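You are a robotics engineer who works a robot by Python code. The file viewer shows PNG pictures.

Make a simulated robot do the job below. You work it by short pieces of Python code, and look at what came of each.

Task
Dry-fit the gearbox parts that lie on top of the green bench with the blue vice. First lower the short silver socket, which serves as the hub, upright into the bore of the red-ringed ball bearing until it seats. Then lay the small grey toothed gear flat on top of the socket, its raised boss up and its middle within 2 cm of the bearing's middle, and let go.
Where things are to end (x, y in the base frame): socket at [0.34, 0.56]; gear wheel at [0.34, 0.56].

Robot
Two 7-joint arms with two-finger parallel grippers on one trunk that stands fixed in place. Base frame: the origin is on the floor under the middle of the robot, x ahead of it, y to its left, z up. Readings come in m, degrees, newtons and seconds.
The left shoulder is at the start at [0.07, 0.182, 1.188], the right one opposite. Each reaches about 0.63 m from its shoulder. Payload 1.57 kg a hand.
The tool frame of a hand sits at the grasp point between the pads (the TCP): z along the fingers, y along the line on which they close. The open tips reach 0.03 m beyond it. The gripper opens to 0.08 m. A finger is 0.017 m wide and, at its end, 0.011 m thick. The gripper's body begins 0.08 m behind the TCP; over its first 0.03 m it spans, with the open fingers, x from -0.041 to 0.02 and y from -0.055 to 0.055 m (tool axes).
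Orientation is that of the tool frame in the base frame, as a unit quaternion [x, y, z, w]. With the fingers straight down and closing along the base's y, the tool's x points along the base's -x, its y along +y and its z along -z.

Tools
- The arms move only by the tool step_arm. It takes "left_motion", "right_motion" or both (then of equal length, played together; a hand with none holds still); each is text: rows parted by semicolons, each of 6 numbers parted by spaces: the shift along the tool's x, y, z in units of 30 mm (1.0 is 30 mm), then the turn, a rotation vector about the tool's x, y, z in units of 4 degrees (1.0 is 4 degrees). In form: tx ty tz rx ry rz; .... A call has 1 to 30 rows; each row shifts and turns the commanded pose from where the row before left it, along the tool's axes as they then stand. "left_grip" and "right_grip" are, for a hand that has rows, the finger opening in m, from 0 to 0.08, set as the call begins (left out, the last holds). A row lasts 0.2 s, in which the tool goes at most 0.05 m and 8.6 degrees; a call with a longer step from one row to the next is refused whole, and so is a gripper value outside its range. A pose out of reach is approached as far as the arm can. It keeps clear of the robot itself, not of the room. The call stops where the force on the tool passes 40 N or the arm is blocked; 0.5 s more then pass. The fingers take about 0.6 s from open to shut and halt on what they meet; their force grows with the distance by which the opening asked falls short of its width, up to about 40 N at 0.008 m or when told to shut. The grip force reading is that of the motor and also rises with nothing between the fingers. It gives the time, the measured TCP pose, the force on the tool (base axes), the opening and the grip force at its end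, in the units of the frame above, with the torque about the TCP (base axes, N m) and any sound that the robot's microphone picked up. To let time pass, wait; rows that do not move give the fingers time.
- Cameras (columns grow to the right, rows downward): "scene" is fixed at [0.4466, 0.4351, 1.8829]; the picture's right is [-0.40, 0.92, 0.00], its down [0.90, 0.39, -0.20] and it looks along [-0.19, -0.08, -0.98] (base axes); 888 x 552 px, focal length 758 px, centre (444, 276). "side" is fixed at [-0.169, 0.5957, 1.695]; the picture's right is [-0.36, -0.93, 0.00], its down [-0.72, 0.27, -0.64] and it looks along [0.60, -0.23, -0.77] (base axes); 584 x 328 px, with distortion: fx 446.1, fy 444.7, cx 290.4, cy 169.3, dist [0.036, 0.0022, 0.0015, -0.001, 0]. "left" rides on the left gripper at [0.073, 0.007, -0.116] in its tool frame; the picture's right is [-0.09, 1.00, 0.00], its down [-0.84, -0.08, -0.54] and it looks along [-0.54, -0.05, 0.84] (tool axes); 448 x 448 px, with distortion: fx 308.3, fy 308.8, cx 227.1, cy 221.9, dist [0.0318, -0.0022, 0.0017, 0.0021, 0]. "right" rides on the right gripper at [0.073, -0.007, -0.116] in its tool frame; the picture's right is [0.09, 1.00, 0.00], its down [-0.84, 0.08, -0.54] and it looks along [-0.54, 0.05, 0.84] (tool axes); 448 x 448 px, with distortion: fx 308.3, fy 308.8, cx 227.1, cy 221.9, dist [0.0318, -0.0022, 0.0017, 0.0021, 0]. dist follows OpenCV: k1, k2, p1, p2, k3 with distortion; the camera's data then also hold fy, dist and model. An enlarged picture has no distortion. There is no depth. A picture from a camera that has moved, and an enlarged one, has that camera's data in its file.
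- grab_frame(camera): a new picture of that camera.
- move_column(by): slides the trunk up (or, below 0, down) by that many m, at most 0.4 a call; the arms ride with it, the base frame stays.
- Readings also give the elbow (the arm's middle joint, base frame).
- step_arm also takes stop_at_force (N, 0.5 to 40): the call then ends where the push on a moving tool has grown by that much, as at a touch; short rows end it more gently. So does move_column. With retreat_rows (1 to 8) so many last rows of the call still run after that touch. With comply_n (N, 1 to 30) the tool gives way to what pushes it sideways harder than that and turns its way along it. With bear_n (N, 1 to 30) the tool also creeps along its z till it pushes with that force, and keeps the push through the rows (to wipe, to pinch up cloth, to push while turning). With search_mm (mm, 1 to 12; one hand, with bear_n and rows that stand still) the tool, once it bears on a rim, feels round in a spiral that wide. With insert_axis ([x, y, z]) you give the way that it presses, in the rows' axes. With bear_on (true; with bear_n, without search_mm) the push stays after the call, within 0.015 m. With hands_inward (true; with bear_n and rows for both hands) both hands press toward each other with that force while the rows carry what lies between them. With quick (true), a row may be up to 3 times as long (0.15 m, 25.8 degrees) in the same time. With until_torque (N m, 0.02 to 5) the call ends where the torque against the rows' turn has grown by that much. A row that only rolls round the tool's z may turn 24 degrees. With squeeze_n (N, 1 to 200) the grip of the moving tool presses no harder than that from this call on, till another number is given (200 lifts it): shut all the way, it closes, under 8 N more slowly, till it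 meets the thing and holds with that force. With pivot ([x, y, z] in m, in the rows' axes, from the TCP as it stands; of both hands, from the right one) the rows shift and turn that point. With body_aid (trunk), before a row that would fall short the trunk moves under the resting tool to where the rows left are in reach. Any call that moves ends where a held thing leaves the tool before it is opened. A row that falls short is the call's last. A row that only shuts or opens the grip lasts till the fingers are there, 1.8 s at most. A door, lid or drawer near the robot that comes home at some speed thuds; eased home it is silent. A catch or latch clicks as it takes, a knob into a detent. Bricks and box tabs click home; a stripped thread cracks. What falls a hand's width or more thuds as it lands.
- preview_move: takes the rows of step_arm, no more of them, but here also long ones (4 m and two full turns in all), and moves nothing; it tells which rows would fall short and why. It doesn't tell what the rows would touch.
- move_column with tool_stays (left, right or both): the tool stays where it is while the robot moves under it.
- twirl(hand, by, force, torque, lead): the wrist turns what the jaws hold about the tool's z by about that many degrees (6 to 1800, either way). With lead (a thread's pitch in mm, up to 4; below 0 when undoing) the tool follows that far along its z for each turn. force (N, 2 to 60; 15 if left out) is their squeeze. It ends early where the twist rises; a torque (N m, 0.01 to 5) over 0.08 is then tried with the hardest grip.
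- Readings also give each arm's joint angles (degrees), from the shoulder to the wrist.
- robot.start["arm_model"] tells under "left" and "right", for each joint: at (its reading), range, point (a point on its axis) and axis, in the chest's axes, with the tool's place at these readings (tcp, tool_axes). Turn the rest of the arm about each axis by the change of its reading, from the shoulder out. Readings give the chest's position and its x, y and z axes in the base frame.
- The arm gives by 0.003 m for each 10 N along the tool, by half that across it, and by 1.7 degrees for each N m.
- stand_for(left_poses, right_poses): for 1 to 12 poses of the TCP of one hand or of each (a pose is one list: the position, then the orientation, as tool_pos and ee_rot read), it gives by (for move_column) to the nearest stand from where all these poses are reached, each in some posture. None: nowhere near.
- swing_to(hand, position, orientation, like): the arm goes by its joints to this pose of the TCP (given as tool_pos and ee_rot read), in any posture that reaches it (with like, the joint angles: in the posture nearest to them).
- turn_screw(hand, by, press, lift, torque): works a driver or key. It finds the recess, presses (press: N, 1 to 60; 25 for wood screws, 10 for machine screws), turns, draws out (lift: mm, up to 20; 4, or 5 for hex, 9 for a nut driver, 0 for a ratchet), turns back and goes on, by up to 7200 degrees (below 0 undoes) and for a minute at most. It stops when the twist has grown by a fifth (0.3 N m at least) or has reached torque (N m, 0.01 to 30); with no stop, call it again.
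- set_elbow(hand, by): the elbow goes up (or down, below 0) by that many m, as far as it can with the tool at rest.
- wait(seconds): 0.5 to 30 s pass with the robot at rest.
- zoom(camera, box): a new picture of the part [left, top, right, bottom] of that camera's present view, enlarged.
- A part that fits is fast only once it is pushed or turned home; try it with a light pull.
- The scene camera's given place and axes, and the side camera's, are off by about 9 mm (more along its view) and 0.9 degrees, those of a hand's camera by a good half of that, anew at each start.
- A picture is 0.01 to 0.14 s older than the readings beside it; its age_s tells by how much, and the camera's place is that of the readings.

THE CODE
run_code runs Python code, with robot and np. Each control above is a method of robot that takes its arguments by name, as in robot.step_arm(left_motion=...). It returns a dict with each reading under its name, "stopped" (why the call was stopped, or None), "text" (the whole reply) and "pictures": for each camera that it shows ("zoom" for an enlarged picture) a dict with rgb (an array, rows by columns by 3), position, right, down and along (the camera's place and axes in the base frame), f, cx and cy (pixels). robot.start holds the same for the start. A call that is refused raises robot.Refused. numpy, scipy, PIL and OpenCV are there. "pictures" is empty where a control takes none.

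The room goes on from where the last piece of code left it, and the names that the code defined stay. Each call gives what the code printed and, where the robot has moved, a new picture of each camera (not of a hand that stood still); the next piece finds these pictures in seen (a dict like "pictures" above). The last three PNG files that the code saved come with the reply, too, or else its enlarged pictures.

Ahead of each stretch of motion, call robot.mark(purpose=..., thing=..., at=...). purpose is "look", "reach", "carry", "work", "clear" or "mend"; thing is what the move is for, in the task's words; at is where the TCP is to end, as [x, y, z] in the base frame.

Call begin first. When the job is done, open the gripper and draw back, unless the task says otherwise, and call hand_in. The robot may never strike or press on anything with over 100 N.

Request:
begin()

```text
The code runs in /workdir/runs/start0.
t: 0.0
left_tool_pos: [0.2723, 0.367, 1.1686]
left_ee_rot: [0.0, 1.0, 0.0, 0.0]
left_wrist_force: [0.5, 0.9, 0.2]
left_torque: [0.01, -0.01, 0.02]
left_gripper_width: 0.0799
left_grasp_force: 0.0
left_joint angles: [7.4, 126.5, 6.1, 88.9, 126.9, -102.8, 2.9]
left_elbow: [0.0747, 0.3556, 1.3192]
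right_tool_pos: [0.33, 0.0128, 1.1635]
right_ee_rot: [0.0, 1.0, 0.0, 0.0]
right_wrist_force: [-0.3, 0.5, -0.1]
right_torque: [-0.02, -0.01, 0.02]
right_gripper_width: 0.08
right_grasp_force: 0.1
right_joint angles: [121.3, 1.5, -82.4, 69.1, -62.5, 107.5, -105.9]
right_elbow: [0.256, -0.1632, 1.3054]
trunk travel left (down, up): [-0.825, 0.115]
chest position: [0.0021, 0.0018, 1.1883]
chest axes: [[1.0, 0.0002, -0.002], [-0.0002, 1.0, -0.0019], [0.002, 0.0019, 1.0]]
at 0 s; pictures: scene, right, left, side
```

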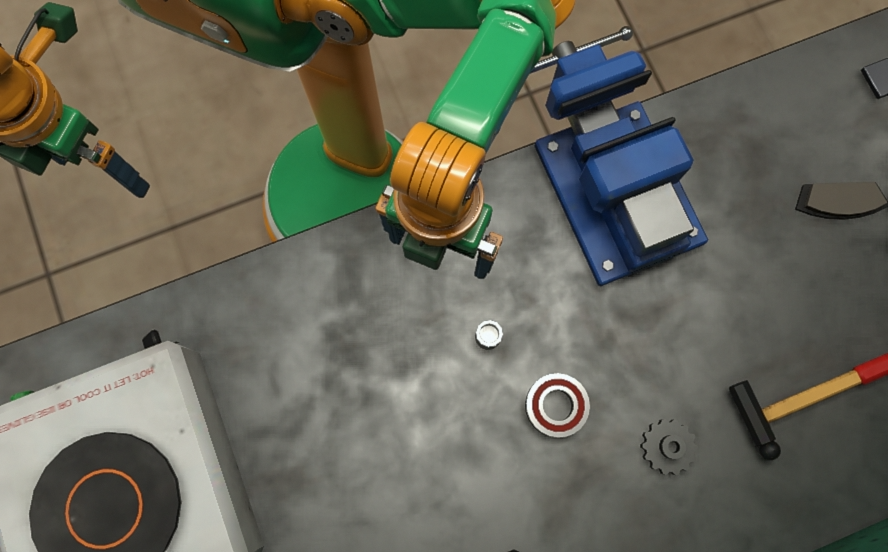

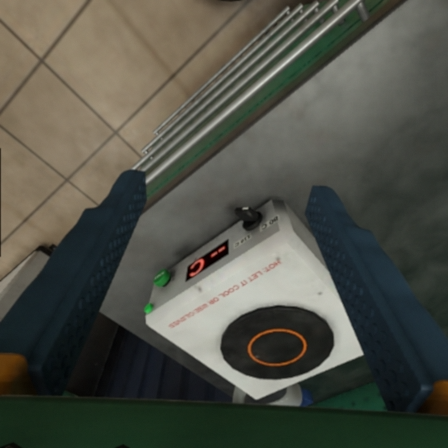

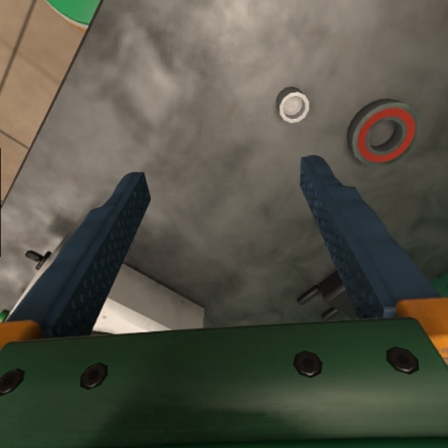

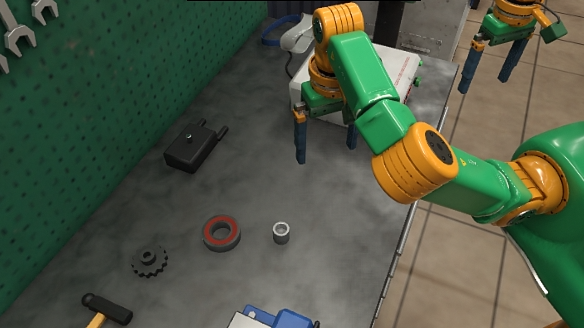

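```python
import numpy as np
from PIL import Image
print(robot.start.keys())
for c,p in robot.start['pictures'].items():
    print(c,{k:(v if k!='rgb' else v.shape) for k,v in p.items()})
print(robot.start['arm_model'])
z1=robot.zoom(camera='scene',box=[460,300,608,448])
z2=robot.zoom(camera='scene',box=[620,400,720,500])
z3=robot.zoom(camera='side',box=[120,200,310,290])
for z in (z1,z2,z3): print({k:(v if k!='rgb' else v.shape) for k,v in z['pictures']['zoom'].items()})
```

```text
dict_keys(['stopped', 'text', 't', 'left_tool_pos', 'left_ee_rot', 'left_wrist_force', 'left_torque', 'left_gripper_width', 'left_grasp_force', 'left_joint angles', 'left_elbow', 'right_tool_pos', 'right_ee_rot', 'right_wrist_force', 'right_torque', 'right_gripper_width', 'right_grasp_force', 'right_joint angles', 'right_elbow', 'trunk travel left (down, up)', 'chest position', 'chest axes', 'pictures', 'arm_model'])
scene {'position': array([0.4466, 0.4351, 1.8829]), 'right': array([-0.3991,  0.9169,  0.    ]), 'down': array([ 0.8977,  0.3907, -0.2035]), 'along': array([-0.1866, -0.0812, -0.9791]), 'f': 758.3, 'cx': 444.0, 'cy': 276.0, 'age_s': 0.115, 'rgb': (552, 888, 3)}
right {'position': array([0.2556, 0.0051, 1.2794]), 'right': array([-9.150e-02,  9.958e-01,  9.000e-04]), 'down': array([0.8367, 0.0763, 0.5422]), 'along': array([ 0.5399,  0.0503, -0.8402]), 'f': 308.3, 'cx': 227.1, 'cy': 221.9, 'fy': 308.8, 'dist': array([ 0.0318, -0.0022,  0.0017,  0.0021,  0.    ]), 'model': 'radial', 'age_s': 0.128, 'rgb': (448, 448, 3)}
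left {'position': array([0.1996, 0.3738, 1.2851]), 'right': array([8.94e-02, 9.96e-01, 7.00e-04]), 'down': array([ 0.8359, -0.0753,  0.5437]), 'along': array([ 0.5416, -0.048 , -0.8393]), 'f': 308.3, 'cx': 227.1, 'cy': 221.9, 'fy': 308.8, 'dist': array([ 0.0318, -0.0022,  0.0017,  0.0021,  0.    ]), 'model': 'radial', 'age_s': 0.118, 'rgb': (448, 448, 3)}
side {'position': array([-0.169 ,  0.5957,  1.695 ]), 'right': array([-0.3551, -0.9348,  0.    ]), 'down': array([-0.7204,  0.2736, -0.6373]), 'along': array([ 0.5958, -0.2263, -0.7706]), 'f': 446.1, 'cx': 290.4, 'cy': 169.3, 'fy': 444.7, 'dist': array([ 0.036 ,  0.0022,  0.0015, -0.001 ,  0.    ]), 'model': 'radial', 'age_s': 0.103, 'rgb': (328, 584, 3)}
{'left': {'at': [7.37, 126.51, 6.1, 88.87, 126.85, -102.82, 2.87], 'range': [[-66.0, 170.0], [-23.0, 147.0], [-147.0, 147.0], [2.0, 144.0], [-164.0, 164.0], [-115.0, 115.0], [-172.0, 172.0]], 'point': [[0.0677, 0.1275, 0.0002], [0.0677, 0.1797, 0.0003], [0.0626, 0.2323, 0.039], [0.0725, 0.3536, 0.1343], [0.1331, 0.3685, 0.162], [0.2665, 0.3619, 0.1929], [0.2668, 0.3621, 0.1379]], 'axis': [[0.0, -1.0, -0.0019], [0.9915, -0.0002, 0.1303], [0.0775, -0.8026, -0.5915], [0.2095, 0.5931, -0.7774], [-0.973, 0.0479, -0.2257], [-0.0483, -0.9988, -0.0036], [-0.004, -0.0034, 1.0]], 'slides': [False, False, False, False, False, False, False], 'tcp': [0.2674, 0.3627, -0.0171], 'tool_axes': [[-1.0, -0.0018, -0.0041], [-0.0018, 1.0, 0.0034], [0.004, 0.0034, -1.0]]}, 'right': {'at': [121.32, 1.49, -82.45, 69.07, -62.53, 107.47, -105.95], 'range': [[-66.0, 170.0], [-23.0, 147.0], [-147.0, 147.0], [2.0, 144.0], [-164.0, 164.0], [-115.0, 115.0], [-172.0, 172.0]], 'point': [[0.0677, -0.1321, -0.0003], [0.0677, -0.1843, -0.0004], [0.1235, -0.1861, 0.0337], [0.2529, -0.168, 0.1163], [0.288,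 -0.1175, 0.1458], [0.3238, 0.0081, 0.1877], [0.324, 0.0083, 0.1327]], 'axis': [[0.0, -1.0, -0.0019], [0.5214, 0.0016, -0.8533], [0.853, -0.027, 0.5212], [-0.5198, -0.133, 0.8438], [0.2613, 0.9157, 0.3053], [-0.9614, 0.2751, -0.0022], [0.0036, 0.0045, -1.0]], 'slides': [False, False, False, False, False, False, False], 'tcp': [0.3245, 0.009, -0.0223], 'tool_axes': [[-1.0, 0.0003, -0.0036], [0.0003, 1.0, 0.0045], [0.0036, 0.0045, -1.0]]}}
{'position': array([0.4466, 0.4351, 1.8829]), 'right': array([-0.3991,  0.9169,  0.    ]), 'down': array([ 0.8977,  0.3907, -0.2035]), 'along': array([-0.1866, -0.0812, -0.9791]), 'f': 2828.3, 'cx': 108.3, 'cy': -89.5, 'age_s': 0.115, 'rgb': (552, 888, 3)}
{'position': array([0.4466, 0.4351, 1.8829]), 'right': array([-0.3991,  0.9169,  0.    ]), 'down': array([ 0.8977,  0.3907, -0.2035]), 'along': array([-0.1866, -0.0812, -0.9791]), 'f': 4185.8, 'cx': -803.5, 'cy': -684.5, 'age_s': 0.115, 'rgb': (552, 888, 3)}
{'position': array([-0.169 ,  0.5957,  1.695 ]), 'right': array([-0.3551, -0.9348,  0.    ]), 'down': array([-0.7204,  0.2736, -0.6373]), 'along': array([ 0.5958, -0.2263, -0.7706]), 'f': 1379.2, 'cx': 523.3, 'cy': -70.0, 'age_s': 0.103, 'rgb': (327, 584, 3)}
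at 0 s; pictures: 002_zoom.png, 003_zoom.png, 004_zoom.png
```

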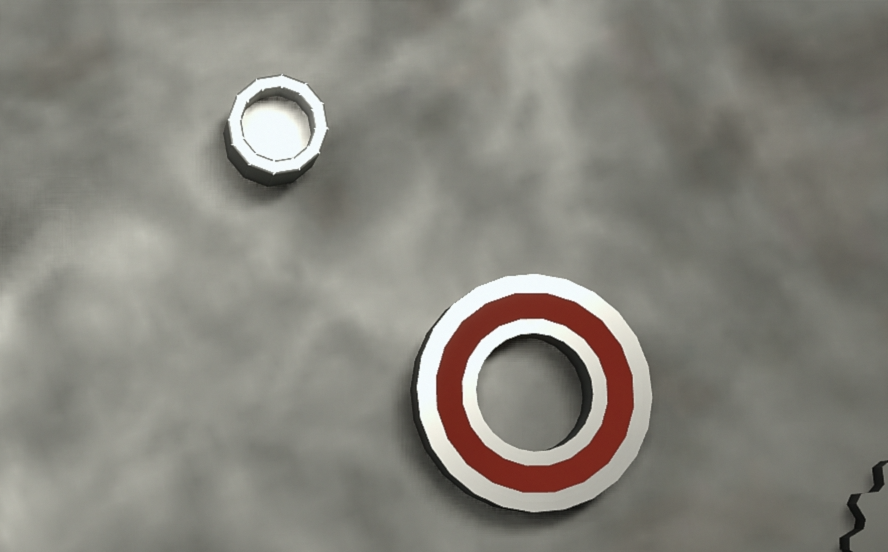

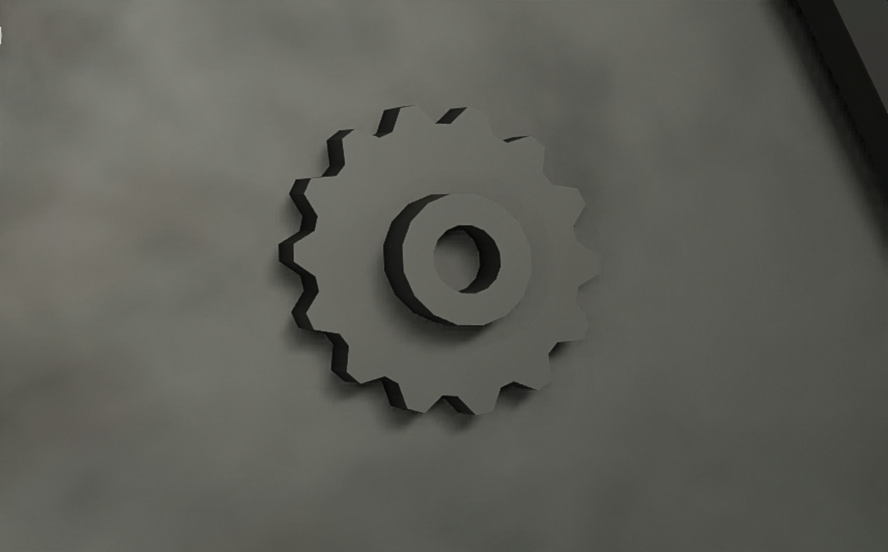

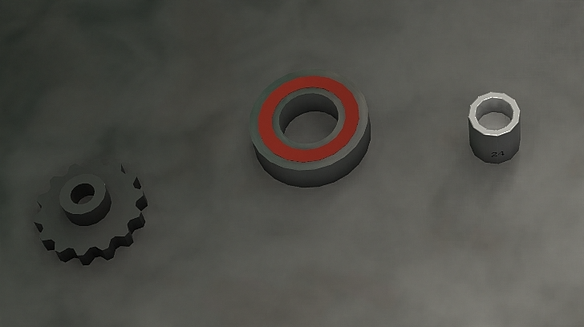

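```python
import cv2
Z={}
def zm(name,cam,box):
    p=robot.zoom(camera=cam,box=box)['pictures']['zoom']; Z[name]=p
    Image.fromarray(p['rgb']).save(name+'.png'); print(name,p['rgb'].shape,p['f'],p['cx'],p['cy']); return p
zm('l0','left',[265,60,425,220])
zm('sd_b','side',[195,207,300,266])
zm('sd_g','side',[100,233,200,289])
```

```text
l0 (448, 448, 3) 870.6 -103.9 453.3
sd_b (327, 584, 3) 2470.4 528.6 -208.7
sd_g (327, 584, 3) 2601.6 1104.4 -368.9
at 0 s; pictures: l0.png, sd_b.png, sd_g.png
```

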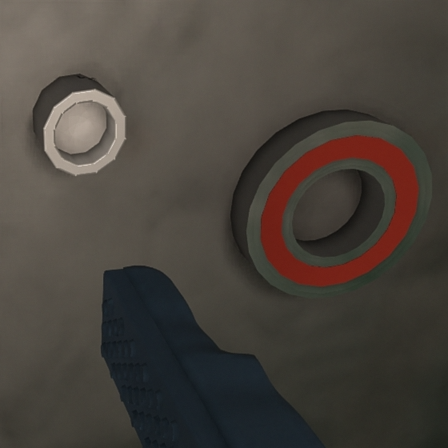

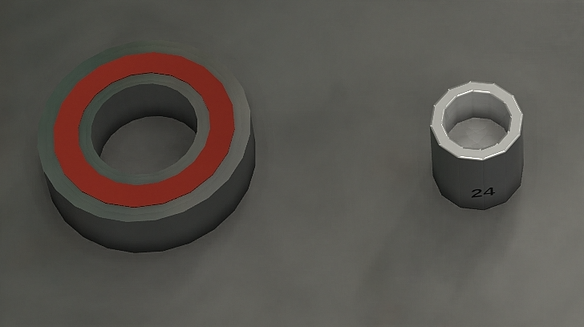

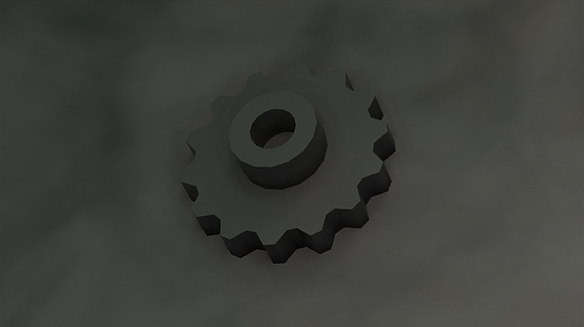

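```python
def ray(p,u,v):
    if 'dist' in p and p.get('dist') is not None:
        K=np.array([[p['f'],0,p['cx']],[0,p.get('fy',p['f']),p['cy']],[0,0,1]])
        x,y=cv2.undistortPoints(np.array([[[u,v]]],float),K,np.array(p['dist']))[0,0]
    else:
        x=(u-p['cx'])/p['f'];y=(v-p['cy'])/p.get('fy',p['f'])
    d=p['along']+x*p['right']+y*p['down']
    return np.array(p['position']),d/np.linalg.norm(d)
def tri(rs):
    A=np.zeros((3,3));b=np.zeros(3)
    for o,d in rs:
        M=np.eye(3)-np.outer(d,d);A+=M;b+=M@o
    x=np.linalg.solve(A,b)
    return x,[round(float(np.linalg.norm((np.eye(3)-np.outer(d,d))@(x-o))),4) for o,d in rs]
def atz(p,u,v,z):
    o,d=ray(p,u,v);return o+d*(z-o[2])/d[2]
def proj(p,X):
    d=np.array(X)-p['position'];return p['cx']+p['f']*(d@p['right'])/(d@p['along']),p['cy']+p.get('fy',p['f'])*(d@p['down'])/(d@p['along'])
s1=z1['pictures']['zoom'];s2=z2['pictures']['zoom']
Z['s1']=s1;Z['s2']=s2
so=[ray(s1,277,124),ray(Z['sd_b'],477,120),ray(Z['l0'],85,132)]
be=[ray(s1,534.5,392.5),ray(Z['sd_b'],144,130),ray(Z['l0'],340,209)]
ge=[ray(s2,467,259.5),ray(Z['sd_g'],273,129)]
for n,r in (('sock',so),('bear',be),('gear',ge)):
    print(n,tri(r),tri(r[:2]))
    if len(r)>2: print('  ',tri([r[0],r[2]]),tri(r[1:]))
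```

```text
sock (array([0.30004735, 0.44072055, 0.90047762]), [0.0062, 0.0036, 0.0089]) (array([0.3048933 , 0.43734701, 0.89633795]), [0.0007, 0.0007])
   (array([0.30018591, 0.44389276, 0.88191576]), [0.0064, 0.0064]) (array([0.28747194, 0.44201491, 0.92472205]), [0.0005, 0.0005])
bear (array([0.34769741, 0.55882445, 0.89040934]), [0.0076, 0.0038, 0.0101]) (array([0.35390612, 0.55584457, 0.88320644]), [0.0011, 0.0011])
   (array([0.34858905, 0.56383468, 0.87920509]), [0.0082, 0.0082]) (array([0.33359   , 0.55568625, 0.91196985]), [0.0014, 0.0014])
gear (array([0.34473934, 0.70912508, 0.89321481]), [0.0013, 0.0013]) (array([0.34473934, 0.70912508, 0.89321481]), [0.0013, 0.0013])
at 0 s; pictures: none, as the robot has not moved
```

```python
from scipy.spatial.transform import Rotation as Rot
P0=robot.start['pictures']
sc=P0['scene'];sd=P0['side']
for n,(u,v),z in [('edge1',(0,346),.865),('edge2',(535,143),.865),('edge3',(888,10),.865),('vbase1',(536,143),.875),('vbase2',(600,285),.875),('vbase3',(707,240),.875),
   ('anvil1',(624,200),.96),('anvil2',(645,249),.96),('anvil3',(693,230),.96),('jaw1',(583,158),1.0),('jaw2',(675,120),1.0),('jaw3',(560,108),1.0),('handle',(533,68),.93),('hamhead',(740,385),.89),('hamhead2',(770,455),.89),('hot',(180,343),.96),('hot2',(252,550),.96)]:
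    print(n,atz(sc,u,v,z).round(3))
def ori(az,lean):
    a=np.radians(az);l=np.radians(lean)
    h=np.array([np.cos(a),np.sin(a),0]);up=np.array([0,0,1.])
    z=np.sin(l)*h-np.cos(l)*up; x=np.cos(l)*h+np.sin(l)*up
    return Rot.from_matrix(np.c_[x,np.cross(z,x),z])
def pose(p,R): return list(map(float,p))+list(map(float,R.as_quat()))
for lean in (15,20,25,30,35):
    print(lean,robot.stand_for(left_poses=[pose([0.298,0.44,0.90],ori(52,lean)),pose([0.34,0.56,0.90],ori(52,lean)),pose([0.34,0.56,0.96],ori(52,lean))])['text'])
for lean in (45,50,55,60,65,70):
    print(lean,robot.stand_for(left_poses=[pose([0.325,0.695,0.90],ori(63,lean))])['text'])
```

```text
edge1 [ 0.579 -0.159  0.865]
edge2 [0.024 0.392 0.865]
edge3 [-0.378  0.792  0.865]
vbase1 [0.027 0.394 0.875]
vbase2 [0.182 0.55  0.875]
vbase3 [0.064 0.662 0.875]
anvil1 [0.089 0.529 0.96 ]
anvil2 [0.139 0.576 0.96 ]
anvil3 [0.091 0.622 0.96 ]
jaw1 [0.074 0.459 1.   ]
jaw2 [-0.018  0.546  1.   ]
jaw3 [0.025 0.409 1.   ]
handle [-0.048  0.352  0.93 ]
hamhead [0.237 0.763 0.89 ]
hamhead2 [0.305 0.827 0.89 ]
hot [0.476 0.096 0.96 ]
hot2 [0.656 0.284 0.96 ]
15 by: None
20 by: -0.1
25 by: -0.1
30 by: -0.1
35 by: -0.1
45 by: None
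50 by: None
55 by: None
60 by: -0.2
65 by: -0.2
70 by: -0.2
at 0 s; pictures: scene, side
```

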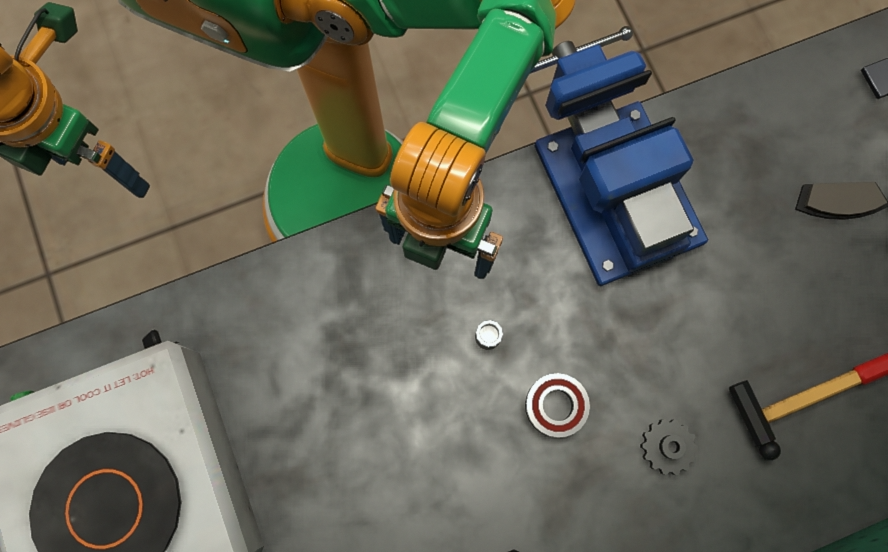

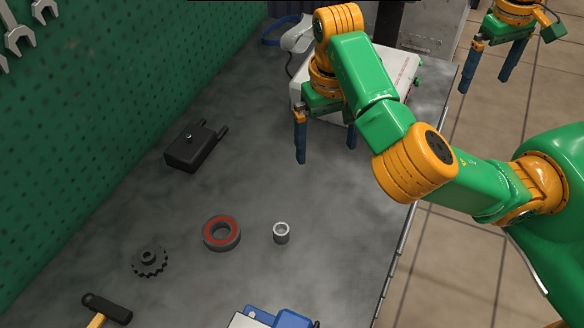

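```python
from PIL import ImageDraw
def tool(r,h='left'): return np.array(r[h+'_tool_pos']),Rot.from_quat(r[h+'_ee_rot'])
def overlay(p,pts,name,scale=1):
    im=Image.fromarray(p['rgb']);
    if scale!=1: im=im.resize((im.width*scale,im.height*scale),Image.LANCZOS)
    d=ImageDraw.Draw(im)
    for X in pts:
        u,v=proj(p,X);u=(u+.5)*scale-.5;v=(v+.5)*scale-.5;d.ellipse([u-2,v-2,u+2,v+2],outline=(255,255,0))
    im.save(name+'.png')
def tips(r,h,w=0.08):
    t,R=tool(r,h)
    return [t+R.apply([sx*0.0085,sy*(w/2+dy),0.03]) for sx in(-1,1) for sy in(-1,1) for dy in (0,0.011)]
a=zm('lf','left',[100,100,350,350]);overlay(a,tips(robot.start,'left'),'lf',2)
a=zm('sdf','side',[280,100,380,175]);overlay(a,tips(robot.start,'left'),'sdf',2)
a=zm('sdr','side',[445,30,545,105]);overlay(a,tips(robot.start,'right'),'sdr',2)
```

```text
lf (448, 448, 3) 555.2 228.1 218.9
sdf (327, 584, 3) 1940.5 119.8 302.3
sdr (327, 584, 3) 1949.0 -594.4 607.1
at 0 s; pictures: lf.png, sdf.png, sdr.png
```

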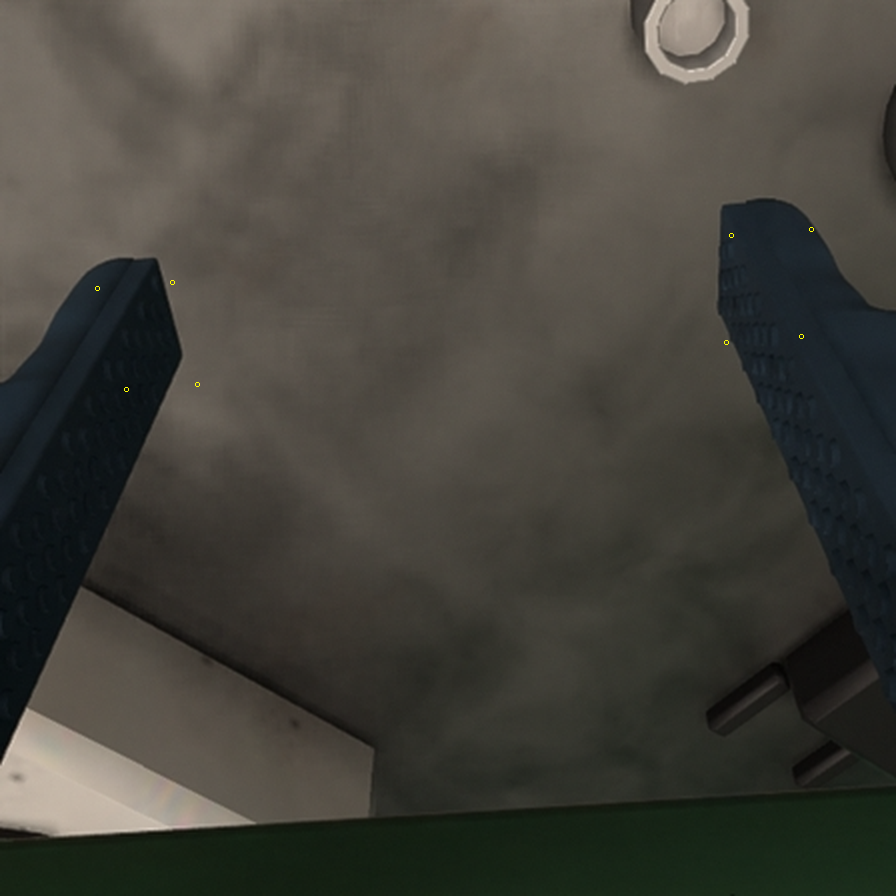

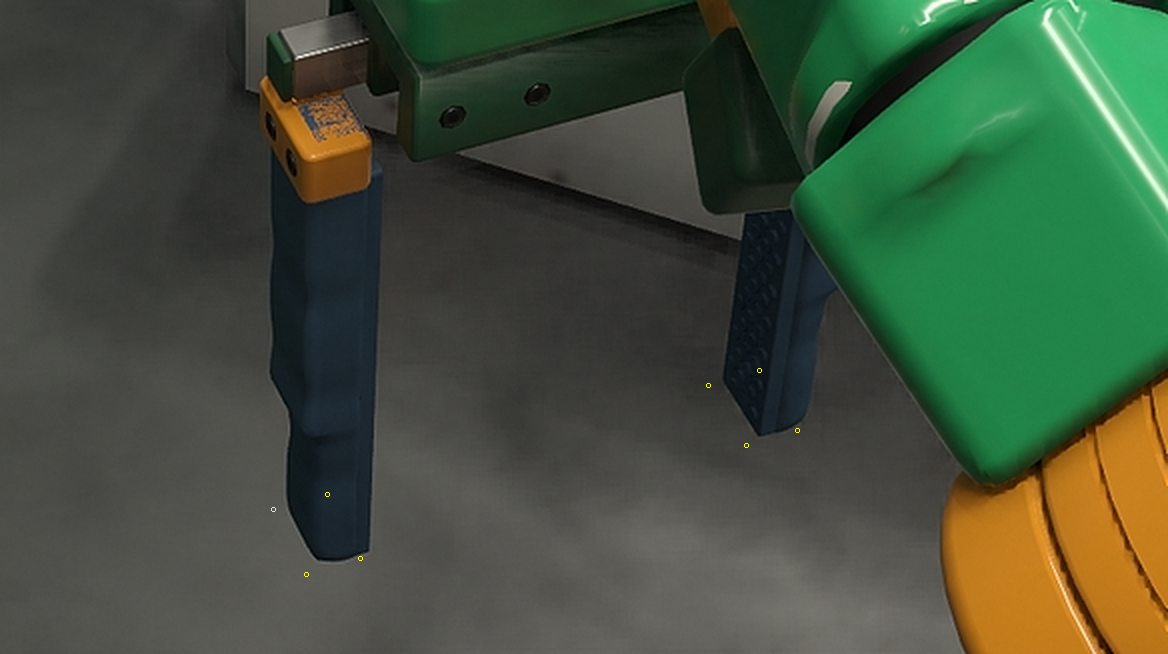

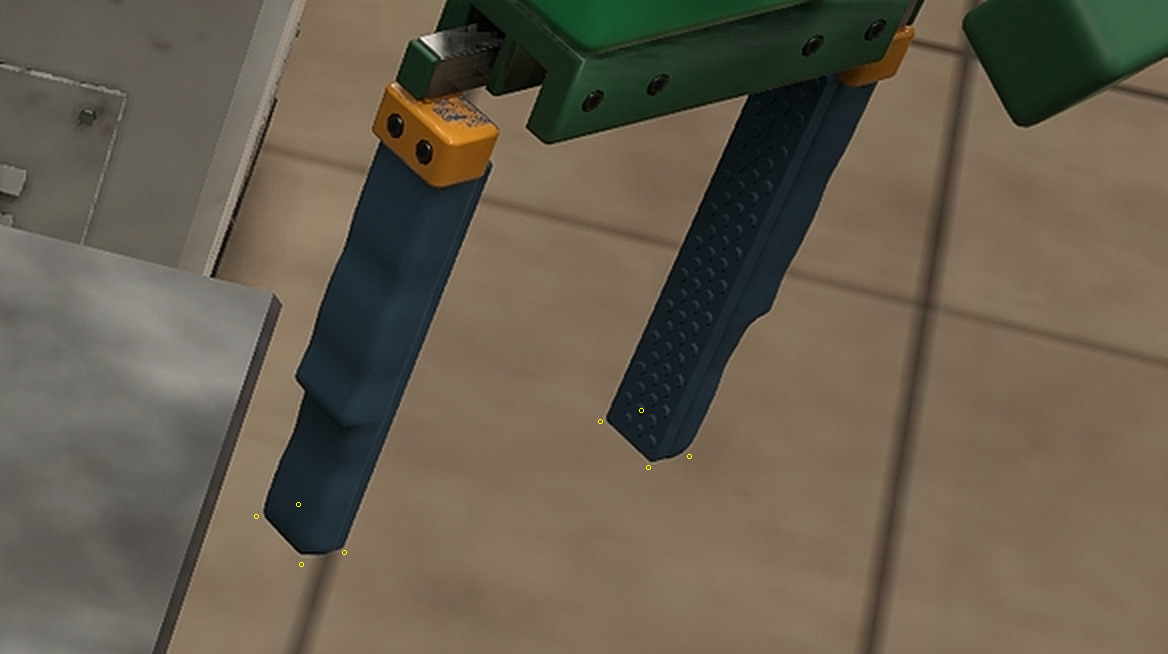

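```python
a=zm('scr','scene',[70,130,180,210]);overlay(a,tips(robot.start,'right'),'scr',1)
a=zm('scl','scene',[370,200,520,290]);overlay(a,tips(robot.start,'left'),'scl',1)
a=zm('scv','scene',[520,20,740,300])
```

```text
scr (552, 888, 3) 5232.3 2645.1 1007.4
scl (552, 888, 3) 4489.2 438.1 459.5
scv (552, 888, 3) 1494.9 77.3 504.7
at 0 s; pictures: scr.png, scl.png, scv.png
```

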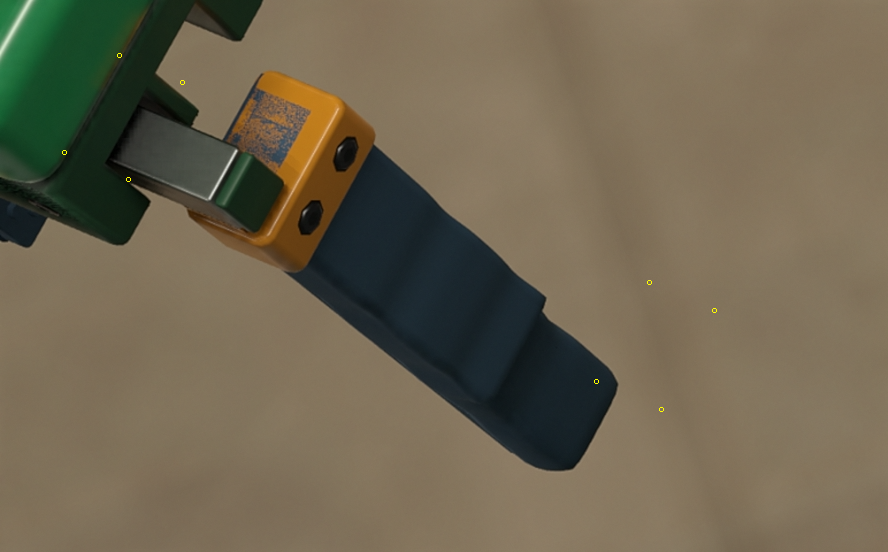

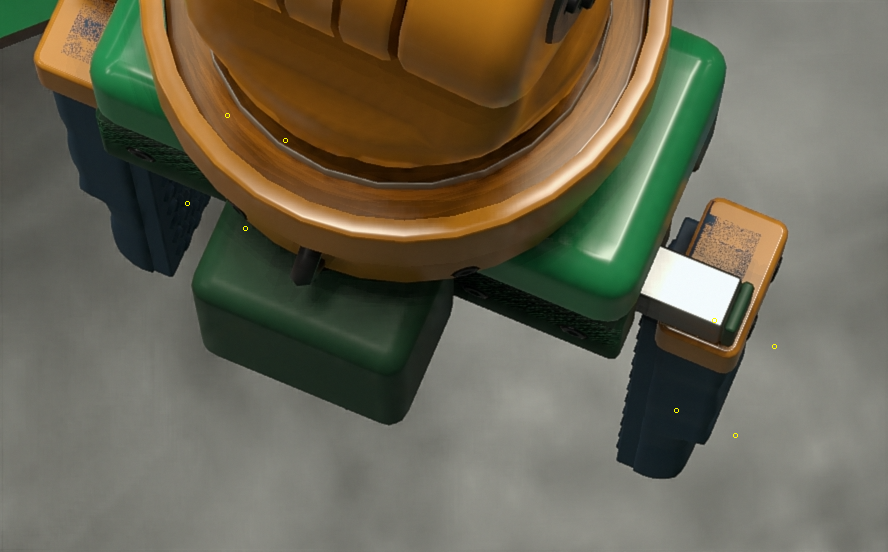

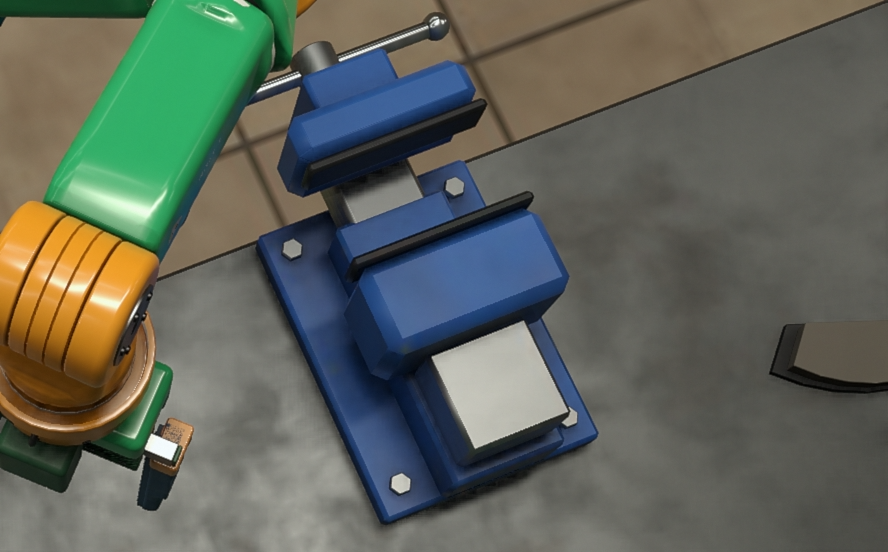

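```python
from scipy.optimize import least_squares
def corr(p,cam,q,Rt=None):
    # q: 6 offsets in the camera's own axes
    M=np.c_[p['right'],p['down'],p['along']]
    U,_,Vt=np.linalg.svd(M);M=U@Vt
    M2=M@Rot.from_rotvec(q[3:]).as_matrix()
    o=dict(p);o['position']=p['position']+M@q[:3];o['right'],o['down'],o['along']=M2.T
    return o
def tp(r,h,v):
    t,R=tool(r,h);return t+R.apply(v)
S=robot.start
h2=lambda u,v:((u+.5)/2-.5,(v+.5)/2-.5)
OBS=[ # cam, picture, point or name, uv, sigma px
('left',Z['lf'],tp(S,'left',[-.0085,-.04,.03]),h2(156,259),1.5),('left',Z['lf'],tp(S,'left',[.0085,-.04,.03]),h2(181,356),1.5),
('left',Z['lf'],tp(S,'left',[-.0085,.04,.03]),h2(722,206),1.5),('left',Z['lf'],tp(S,'left',[.0085,.04,.03]),h2(718,312),1.5),
('side',Z['sdf'],tp(S,'left',[.0085,.04,.03]),h2(369,550),2),('side',Z['sdf'],tp(S,'left',[-.0085,-.04,.03]),h2(723,380),2),('side',Z['sdf'],tp(S,'left',[.0085,-.04,.03]),h2(760,435),2),
('side',Z['sdr'],tp(S,'right',[.0085,.04,.03]),h2(345,545),2),('side',Z['sdr'],tp(S,'right',[-.0085,-.04,.03]),h2(607,418),2),('side',Z['sdr'],tp(S,'right',[.0085,-.04,.03]),h2(652,461),2),
('scene',Z['scl'],tp(S,'left',[-.0085,.04,.03]),(617,460),5),('scene',Z['scl'],tp(S,'left',[-.0085,-.04,.03]),(173,277),5),
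('scene',Z['scr'],tp(S,'right',[.008,.047,.03]),(617,383),12),('scene',Z['scr'],tp(S,'right',[-.008,.047,.03]),(573,468),12),
('scene',s1,'sock',(277,124),1.5),('side',Z['sd_b'],'sock',(477,120),1.5),('left',Z['l0'],'sock',(85,132),1.5),
('scene',s1,'bear',(534.5,392.5),1.5),('side',Z['sd_b'],'bear',(144,130),1.5),('left',Z['l0'],'bear',(340,208),2),
('scene',s2,'gear',(467,259.5),2),('side',Z['sd_g'],'gear',(273,129),1.5)]
CI={'scene':0,'side':1,'left':2}
def BA(OBS,init,verbose=True):
    names=list(init)
    def res(x):
        r=[]
        for c,p,X,uv,s in OBS:
            if isinstance(X,str): i=18+3*names.index(X);X=x[i:i+3]
            r+=list((np.array(proj(corr(p,c,x[6*CI[c]:6*CI[c]+6]),X))-uv)/s)
        for c,i in CI.items():
            k=.55 if c=='left' else 1
            r+=list(x[6*i:6*i+3]/(k*np.array([.005,.005,.008])))+list(x[6*i+3:6*i+6]/(k*np.radians(.55)))
        return np.array(r)
    x0=np.r_[np.zeros(18),np.concatenate([init[n] for n in names])]
    s=least_squares(res,x0,x_scale=.01)
    cov=np.linalg.inv(s.jac.T@s.jac);sg=np.sqrt(np.diag(cov))
    Q={c:s.x[6*i:6*i+6] for c,i in CI.items()}
    X={n:s.x[18+3*i:21+3*i] for i,n in enumerate(names)}
    if verbose:
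        for c in Q: print(c,(Q[c][:3]*1000).round(1),np.degrees(Q[c][3:]).round(2))
        for i,n in enumerate(names): print(n,X[n].round(4),(sg[18+3*i:21+3*i]*1000).round(1))
        print(s.fun[:2*len(OBS)].round(1))
    return Q,X
Q,X=BA(OBS,{'sock':[.3,.44,.9],'bear':[.34,.56,.89],'gear':[.34,.7,.89]})
```

```text
scene [ 4.5 -2.9 -2.5] [0.41 0.5  0.22]
side [ 4.3  7.3 -8.5] [ 0.49 -0.59  0.42]
left [ 2.4  1.4 -9.9] [-1.17 -0.19  0.04]
sock [0.2945 0.4462 0.9172] [1.  0.9 2.7]
bear [0.3427 0.5629 0.9055] [1.3 1.4 3.1]
gear [0.3347 0.7136 0.9143] [1.6 2.1 3.6]
[ 14.9  32.4  -1.7 -32.1  -7.1  36.6  -4.6 -32.4   1.8   0.7  -0.7   0.1
  -0.6   1.1   0.9   0.3  -0.8  -0.6   0.   -0.2  -1.4  -0.1   1.5   0.4
  -0.3  -1.2  -0.9  -0.5   0.1   0.8   0.5  -0.7   0.2  -1.3   0.8  -0.3
  -0.3  -0.2  -1.4   0.4  -0.5  -0.3  -0.6  -0. ]
at 0 s; pictures: none, as the robot has not moved
```

```python
OBS[:4]=[('left',Z['lf'],tp(S,'left',[.0085,-.04,.03]),h2(156,259),1.5),('left',Z['lf'],tp(S,'left',[-.0085,-.04,.03]),h2(181,356),1.5),
('left',Z['lf'],tp(S,'left',[.0085,.04,.03]),h2(722,206),1.5),('left',Z['lf'],tp(S,'left',[-.0085,.04,.03]),h2(718,312),1.5)]
Q,X=BA(OBS,X)
sdb=corr(Z['sd_b'],'side',Q['side']);sdg=corr(Z['sd_g'],'side',Q['side']);c1=corr(s1,'scene',Q['scene']);c2=corr(s2,'scene',Q['scene'])
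def rad(p,C,uvs): return [round(float(np.linalg.norm(atz(p,u,v,C[2])-C)),4) for u,v in uvs]
print('sock r',rad(c1,X['sock'],[(227,121),(328,128),(281,74),(274,174)]))
print('bear r',rad(c1,X['bear'],[(417,392),(652,392),(534,274),(534,512)]),rad(c1,X['bear'],[(476,392),(593,392),(534,334),(534,451)]))
print('boss r',rad(c2,X['gear'],[(402,260),(532,260),(467,194),(467,326)]))
def height(p,top_uv,bot_uv,z):
    T=atz(p,*top_uv,z);o,d=ray(p,*bot_uv)
    s=((T-o)[:2]@d[:2])/(d[:2]@d[:2]);return round(z-(o+s*d)[2],4)
print('h sock',height(sdb,(482,159),(483,209),X['sock'][2]),'h bear',height(sdb,(135,221),(143,252),X['bear'][2]),'boss',height(sdg,(268,167),(277,189),X['gear'][2]),'gear',height(sdg,(270,246),(277,264),X['gear'][2]-.014))
```

```text
scene [ 6.6 -2.2 -0.6] [0.47 0.31 0.34]
side [ 1.6  2.2 -7.9] [ 0.05 -0.35  0.15]
left [2.3 3.7 1.9] [-0.02 -0.19  0.18]
sock [0.2941 0.445  0.9132] [1.  0.9 2.8]
bear [0.3426 0.5618 0.8994] [1.3 1.4 3.1]
gear [0.3347 0.7133 0.9081] [1.6 2.1 3.7]
[-0.1 -1.3  0.6  1.2 -0.1 -0.3 -0.1  0.9  1.6  0.1 -0.9 -0.4 -0.8  0.8
  0.9  0.4 -0.6 -0.5  0.1  0.1 -0.9 -0.2  1.7  0.4 -0.4 -0.9 -0.9 -0.2
  0.1  0.6  0.2 -0.6 -0.1 -1.1  0.3 -0.3  0.1  0.3 -0.3  1.  -0.3 -0.2
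 -0.4 -0. ]
sock r [0.0174, 0.0176, 0.0179, 0.0171]
bear r [0.0406, 0.0403, 0.0404, 0.0403] [0.0203, 0.02, 0.0198, 0.0199]
boss r [0.0147, 0.015, 0.0146, 0.0148]
h sock 0.0362 h bear 0.0231 boss 0.0149 gear 0.0125
at 0 s; pictures: none, as the robot has not moved
```

```python
a=zm('sdv','side',[215,280,335,328])
def rows_between(p0,R0,way):
    out=[];p=np.array(p0,float);R=R0
    for q,Rq in way:
        d=R.inv().apply(np.array(q)-p)/.03;w=np.degrees((R.inv()*Rq).as_rotvec())/4
        out.append(' '.join('%.4f'%v for v in np.r_[d,w]));p=np.array(q,float);R=Rq
    return '; '.join(out)
def line(p0,R0,p1,R1,n,ease=True):
    w=(R0.inv()*R1).as_rotvec();o=[]
    for i in range(1,n+1):
        s=i/n
        if ease: s=.5*s+.5*(s*s*(3-2*s))
        o.append((np.array(p0)+(np.array(p1)-p0)*s,R0*Rot.from_rotvec(w*s)))
    return o
p0,R0=tool(S)
Rs=ori(54,28)
print(np.degrees((R0.inv()*Rs).magnitude()))
pv=robot.preview_move(left_motion=rows_between(p0,R0,line(p0,R0,[.28,.425,1.10],Rs,22)))
print(pv)
```

```text
sdv (327, 584, 3) 2181.1 366.6 -493.3
127.72778156176028
{'stopped': None, 'text': 'every row is in reach', 'every row is in reach': '', 'pictures': {}}
at 0 s; pictures: scene, side, sdv.png
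```

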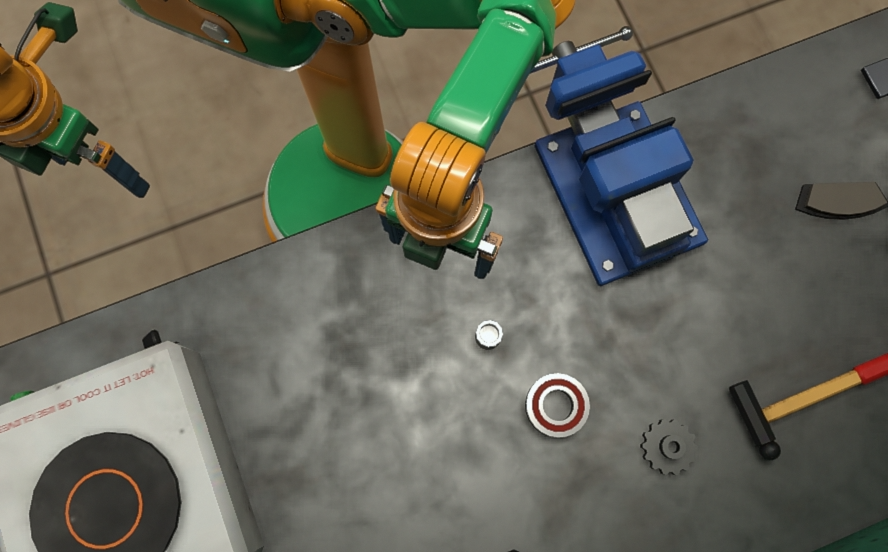

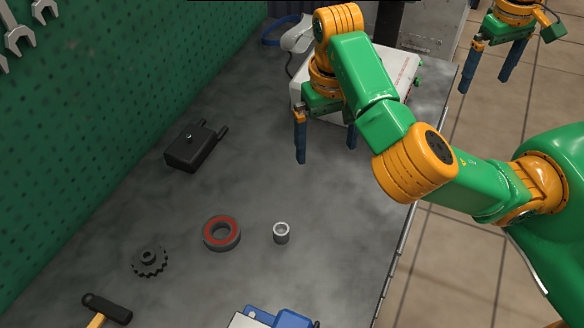

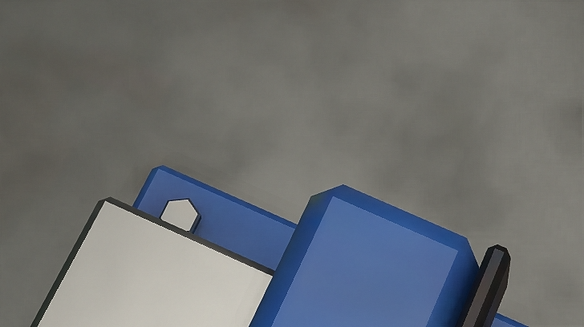

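```python
cv_=corr(Z['scv'],'scene',Q['scene']);sv=corr(Z['sdv'],'side',Q['side'])
print('anvil',tri([ray(cv_,476,447),ray(sv,108,202)]))
print('jaw',tri([ray(cv_,354,261),ray(sv,498,248)]))
print('bolt',tri([ray(cv_,400,483),ray(sv,179,213)]))
AM=S['arm_model']['left']
def fk(q,chest):
    pts=np.array(AM['point']);ax=np.array(AM['axis']);R=Rot.identity();t=np.zeros(3);out=[]
    for i in range(7):
        out.append(R.apply(pts[i])+t)
        Ri=Rot.from_rotvec(ax[i]/np.linalg.norm(ax[i])*np.radians(q[i]-AM['at'][i]))
        t=R.apply(pts[i]-Ri.apply(pts[i]))+t;R=R*Ri
    return np.array(out)+chest,R.apply(AM['tcp'])+t+chest,R*Rot.from_matrix(np.array(AM['tool_axes']).T)
def ik(p,R,q0,chest,w=0.0002):
    lo,hi=np.array(AM['range']).T
    def f(q):
        _,t,Rr=fk(q,chest);return np.r_[(t-p)*10,(Rr*R.inv()).as_rotvec(),w*(q-q0)]
    s=least_squares(f,np.clip(q0,lo+.1,hi-.1),bounds=(lo,hi));return s.x,np.linalg.norm(s.fun[:6])
ch=np.array(S['chest position'])
q=np.array(S['left_joint angles'])
def sim(q,ch,way,every=4):
    for i,(p,R) in enumerate(way):
        q,e=ik(p,R,q,ch)
        if i%every==every-1 or i==len(way)-1: print(np.round(p,3),q.round(0),'elbow',fk(q,ch)[0][3].round(3),round(e,3))
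    return q
chl=ch-[0,0,.11]
A=np.array([.28,.425,.99])
q=sim(q,chl,line(p0-[0,0,.11],R0,A,Rs,20))
q=sim(q,chl,line(A,Rs,[.287,.435,.933],Rs,4))
q=sim(q,chl,line([.287,.435,.96],Rs,[.335,.552,.933],Rs,4))
Rg=ori(63,58)
G=np.array([.3347,.7133,.902])-Rg.apply([0,0,.024])
q=sim(q,chl,line([.335,.552,.97],Rs,G,Rg,8))
q=sim(q,chl,line(G,Rg,G+[0.008,-.15,.035],ori(56,58),8))
```

```text
anvil (array([0.12868121, 0.58091315, 0.97992863]), [0.0005, 0.0005])
jaw (array([0.05682805, 0.4674228 , 1.0091957 ]), [0.001, 0.001])
bolt (array([0.1466117 , 0.55484791, 0.90513035]), [0.0003, 0.0003])
[0.273 0.376 1.048] [   4.  125.    8.   91.  121. -103.  -14.] elbow [0.082 0.359 1.208] 0.0
[0.275 0.389 1.033] [   5.  121.    9.   99.  111. -101.  -36.] elbow [0.081 0.366 1.197] 0.0
[0.277 0.403 1.016] [  14.  115.    3.  109.   99. -100.  -62.] elbow [0.069 0.379 1.174] 0.0
[0.279 0.416 1.   ] [ 33. 112. -16. 118.  90. -94. -88.] elbow [0.046 0.386 1.156] 0.0
[0.28  0.425 0.99 ] [  43.  117.  -31.  122.   88.  -83. -109.] elbow [0.023 0.381 1.157] 0.0
[0.287 0.435 0.933] [  42.  115.  -44.  123.   78.  -72. -104.] elbow [0.031 0.386 1.147] 0.0
[0.335 0.552 0.933] [  41.   91.  -31.   76.   70.  -78. -140.] elbow [0.09  0.4   1.085] 0.0
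[0.33  0.624 0.942] [  39.   95.  -41.   70.   65.  -57. -136.] elbow [0.08  0.4   1.093] 0.0
[0.325 0.695 0.915] [  35.   86.  -47.   50.   51.  -32. -126.] elbow [0.1   0.398 1.062] 0.0
[0.329 0.62  0.932] [ 33. 104. -57.  88.  37. -41. -93.] elbow [0.062 0.398 1.114] 0.0
[0.333 0.545 0.95 ] [ 36. 111. -56. 112.  34. -54. -84.] elbow [0.045 0.392 1.135] 0.0
at 0 s; pictures: none, as the robot has not moved
```

```python
def show(r):
    print('t',r['t'],'stopped',r['stopped']);
    for k in ('left_tool_pos','left_ee_rot','left_wrist_force','left_torque','left_gripper_width','left_grasp_force','left_joint angles','left_elbow','chest position'): print(' ',k,r.get(k))
hs=np.array([np.cos(np.radians(54)),np.sin(np.radians(54)),0])
def sock_tcp(top,depth=.010): return np.array(top)-[0,0,depth]-.002*hs-Rs.apply([-.0085,0,.03])
pre=sock_tcp(X['sock'])+[0,0,.045]
print(pre)
robot.mark(purpose='reach',thing='short silver socket',at=[float(v) for v in pre])
r=robot.move_column(by=-0.10);show(r)
p,R=tool(r)
rows=rows_between(p,R,line(p,R,pre,Rs,20))
pv=robot.preview_move(left_motion=rows);print(pv['text'])
if pv['text'].startswith('every'):
    r=robot.step_arm(left_motion=rows,left_grip=0.06);show(r);cmd=(pre,Rs)
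```

```text
[0.28904986 0.43804175 0.97865955]
t 1.8 stopped None
  left_tool_pos [0.2716, 0.3671, 1.0685]
  left_ee_rot [0.0, 1.0, 0.0, -0.001]
  left_wrist_force [-0.4, 0.6, -0.1]
  left_torque [0.0, 0.04, 0.0]
  left_gripper_width 0.0799
  left_grasp_force 0.0
  left_joint angles [7.5, 126.1, 5.9, 89.3, 126.6, -102.6, 3.1]
  left_elbow [0.0768, 0.3574, 1.222]
  chest position [0.002, 0.0014, 1.092]
every row is in reach
t 6.8 stopped None
  left_tool_pos [0.2883, 0.4364, 0.9794]
  left_ee_rot [0.863, 0.444, 0.214, -0.109]
  left_wrist_force [-0.5, -0.5, 0.0]
  left_torque [0.0, -0.01, 0.03]
  left_gripper_width 0.0601
  left_grasp_force 0.0
  left_joint angles [41.9, 115.7, -35.4, 120.7, 84.5, -78.3, -108.3]
  left_elbow [0.0276, 0.3833, 1.1618]
  chest position [0.0019, 0.0016, 1.092]
at 7 s; pictures: scene, right, left, side
```

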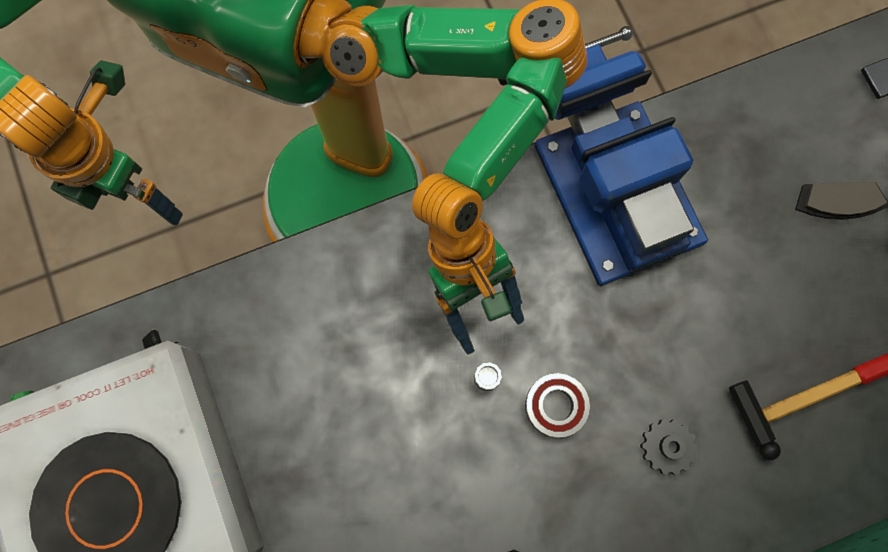

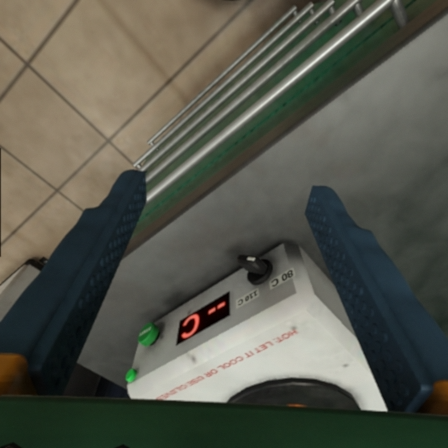

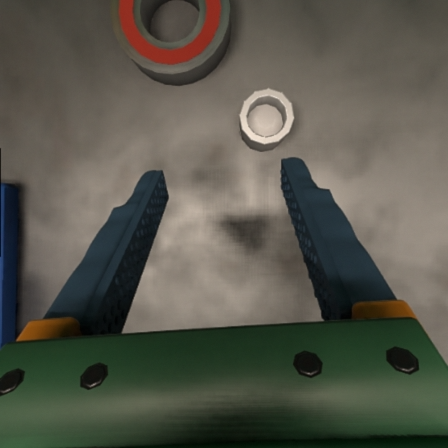

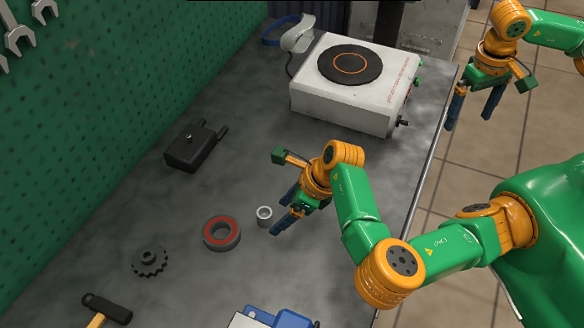

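```python
print(r['text'])
r1=r
zm('a_l','left',[100,0,330,230]);zm('a_sc','scene',[450,330,610,450]);zm('a_sd','side',[195,190,310,260])
```

```text
t: 6.8
left_tool_pos: [0.2883, 0.4364, 0.9794]
left_ee_rot: [0.863, 0.444, 0.214, -0.109]
left_wrist_force: [-0.5, -0.5, 0.0]
left_torque: [0.0, -0.01, 0.03]
left_gripper_width: 0.0601
left_grasp_force: 0.0
left_joint angles: [41.9, 115.7, -35.4, 120.7, 84.5, -78.3, -108.3]
left_elbow: [0.0276, 0.3833, 1.1618]
right_tool_pos: [0.3288, 0.0123, 1.0637]
right_ee_rot: [0.0, 1.0, 0.0, -0.001]
right_wrist_force: [0.0, -0.2, 0.3]
right_torque: [-0.01, 0.01, -0.03]
right_gripper_width: 0.08
right_grasp_force: 0.0
right_joint angles: [120.9, 1.7, -82.7, 69.8, -62.7, 107.0, -105.7]
right_elbow: [0.2558, -0.1627, 1.2042]
left joints allow a turn about the tool's z of: [60.0, -280.0]
trunk travel left (down, up): [-0.725, 0.215]
chest position: [0.0019, 0.0016, 1.092]
chest axes: [[1.0, 0.0, -0.0018], [0.0, 1.0, -0.002], [0.0018, 0.002, 1.0]]
a_l (448, 448, 3) 603.0 247.8 430.1
a_sc (552, 888, 3) 3488.2 48.4 -248.4
a_sd (327, 584, 3) 2085.0 468.5 -96.8
at 7 s; pictures: a_l.png, a_sc.png, a_sd.png
```

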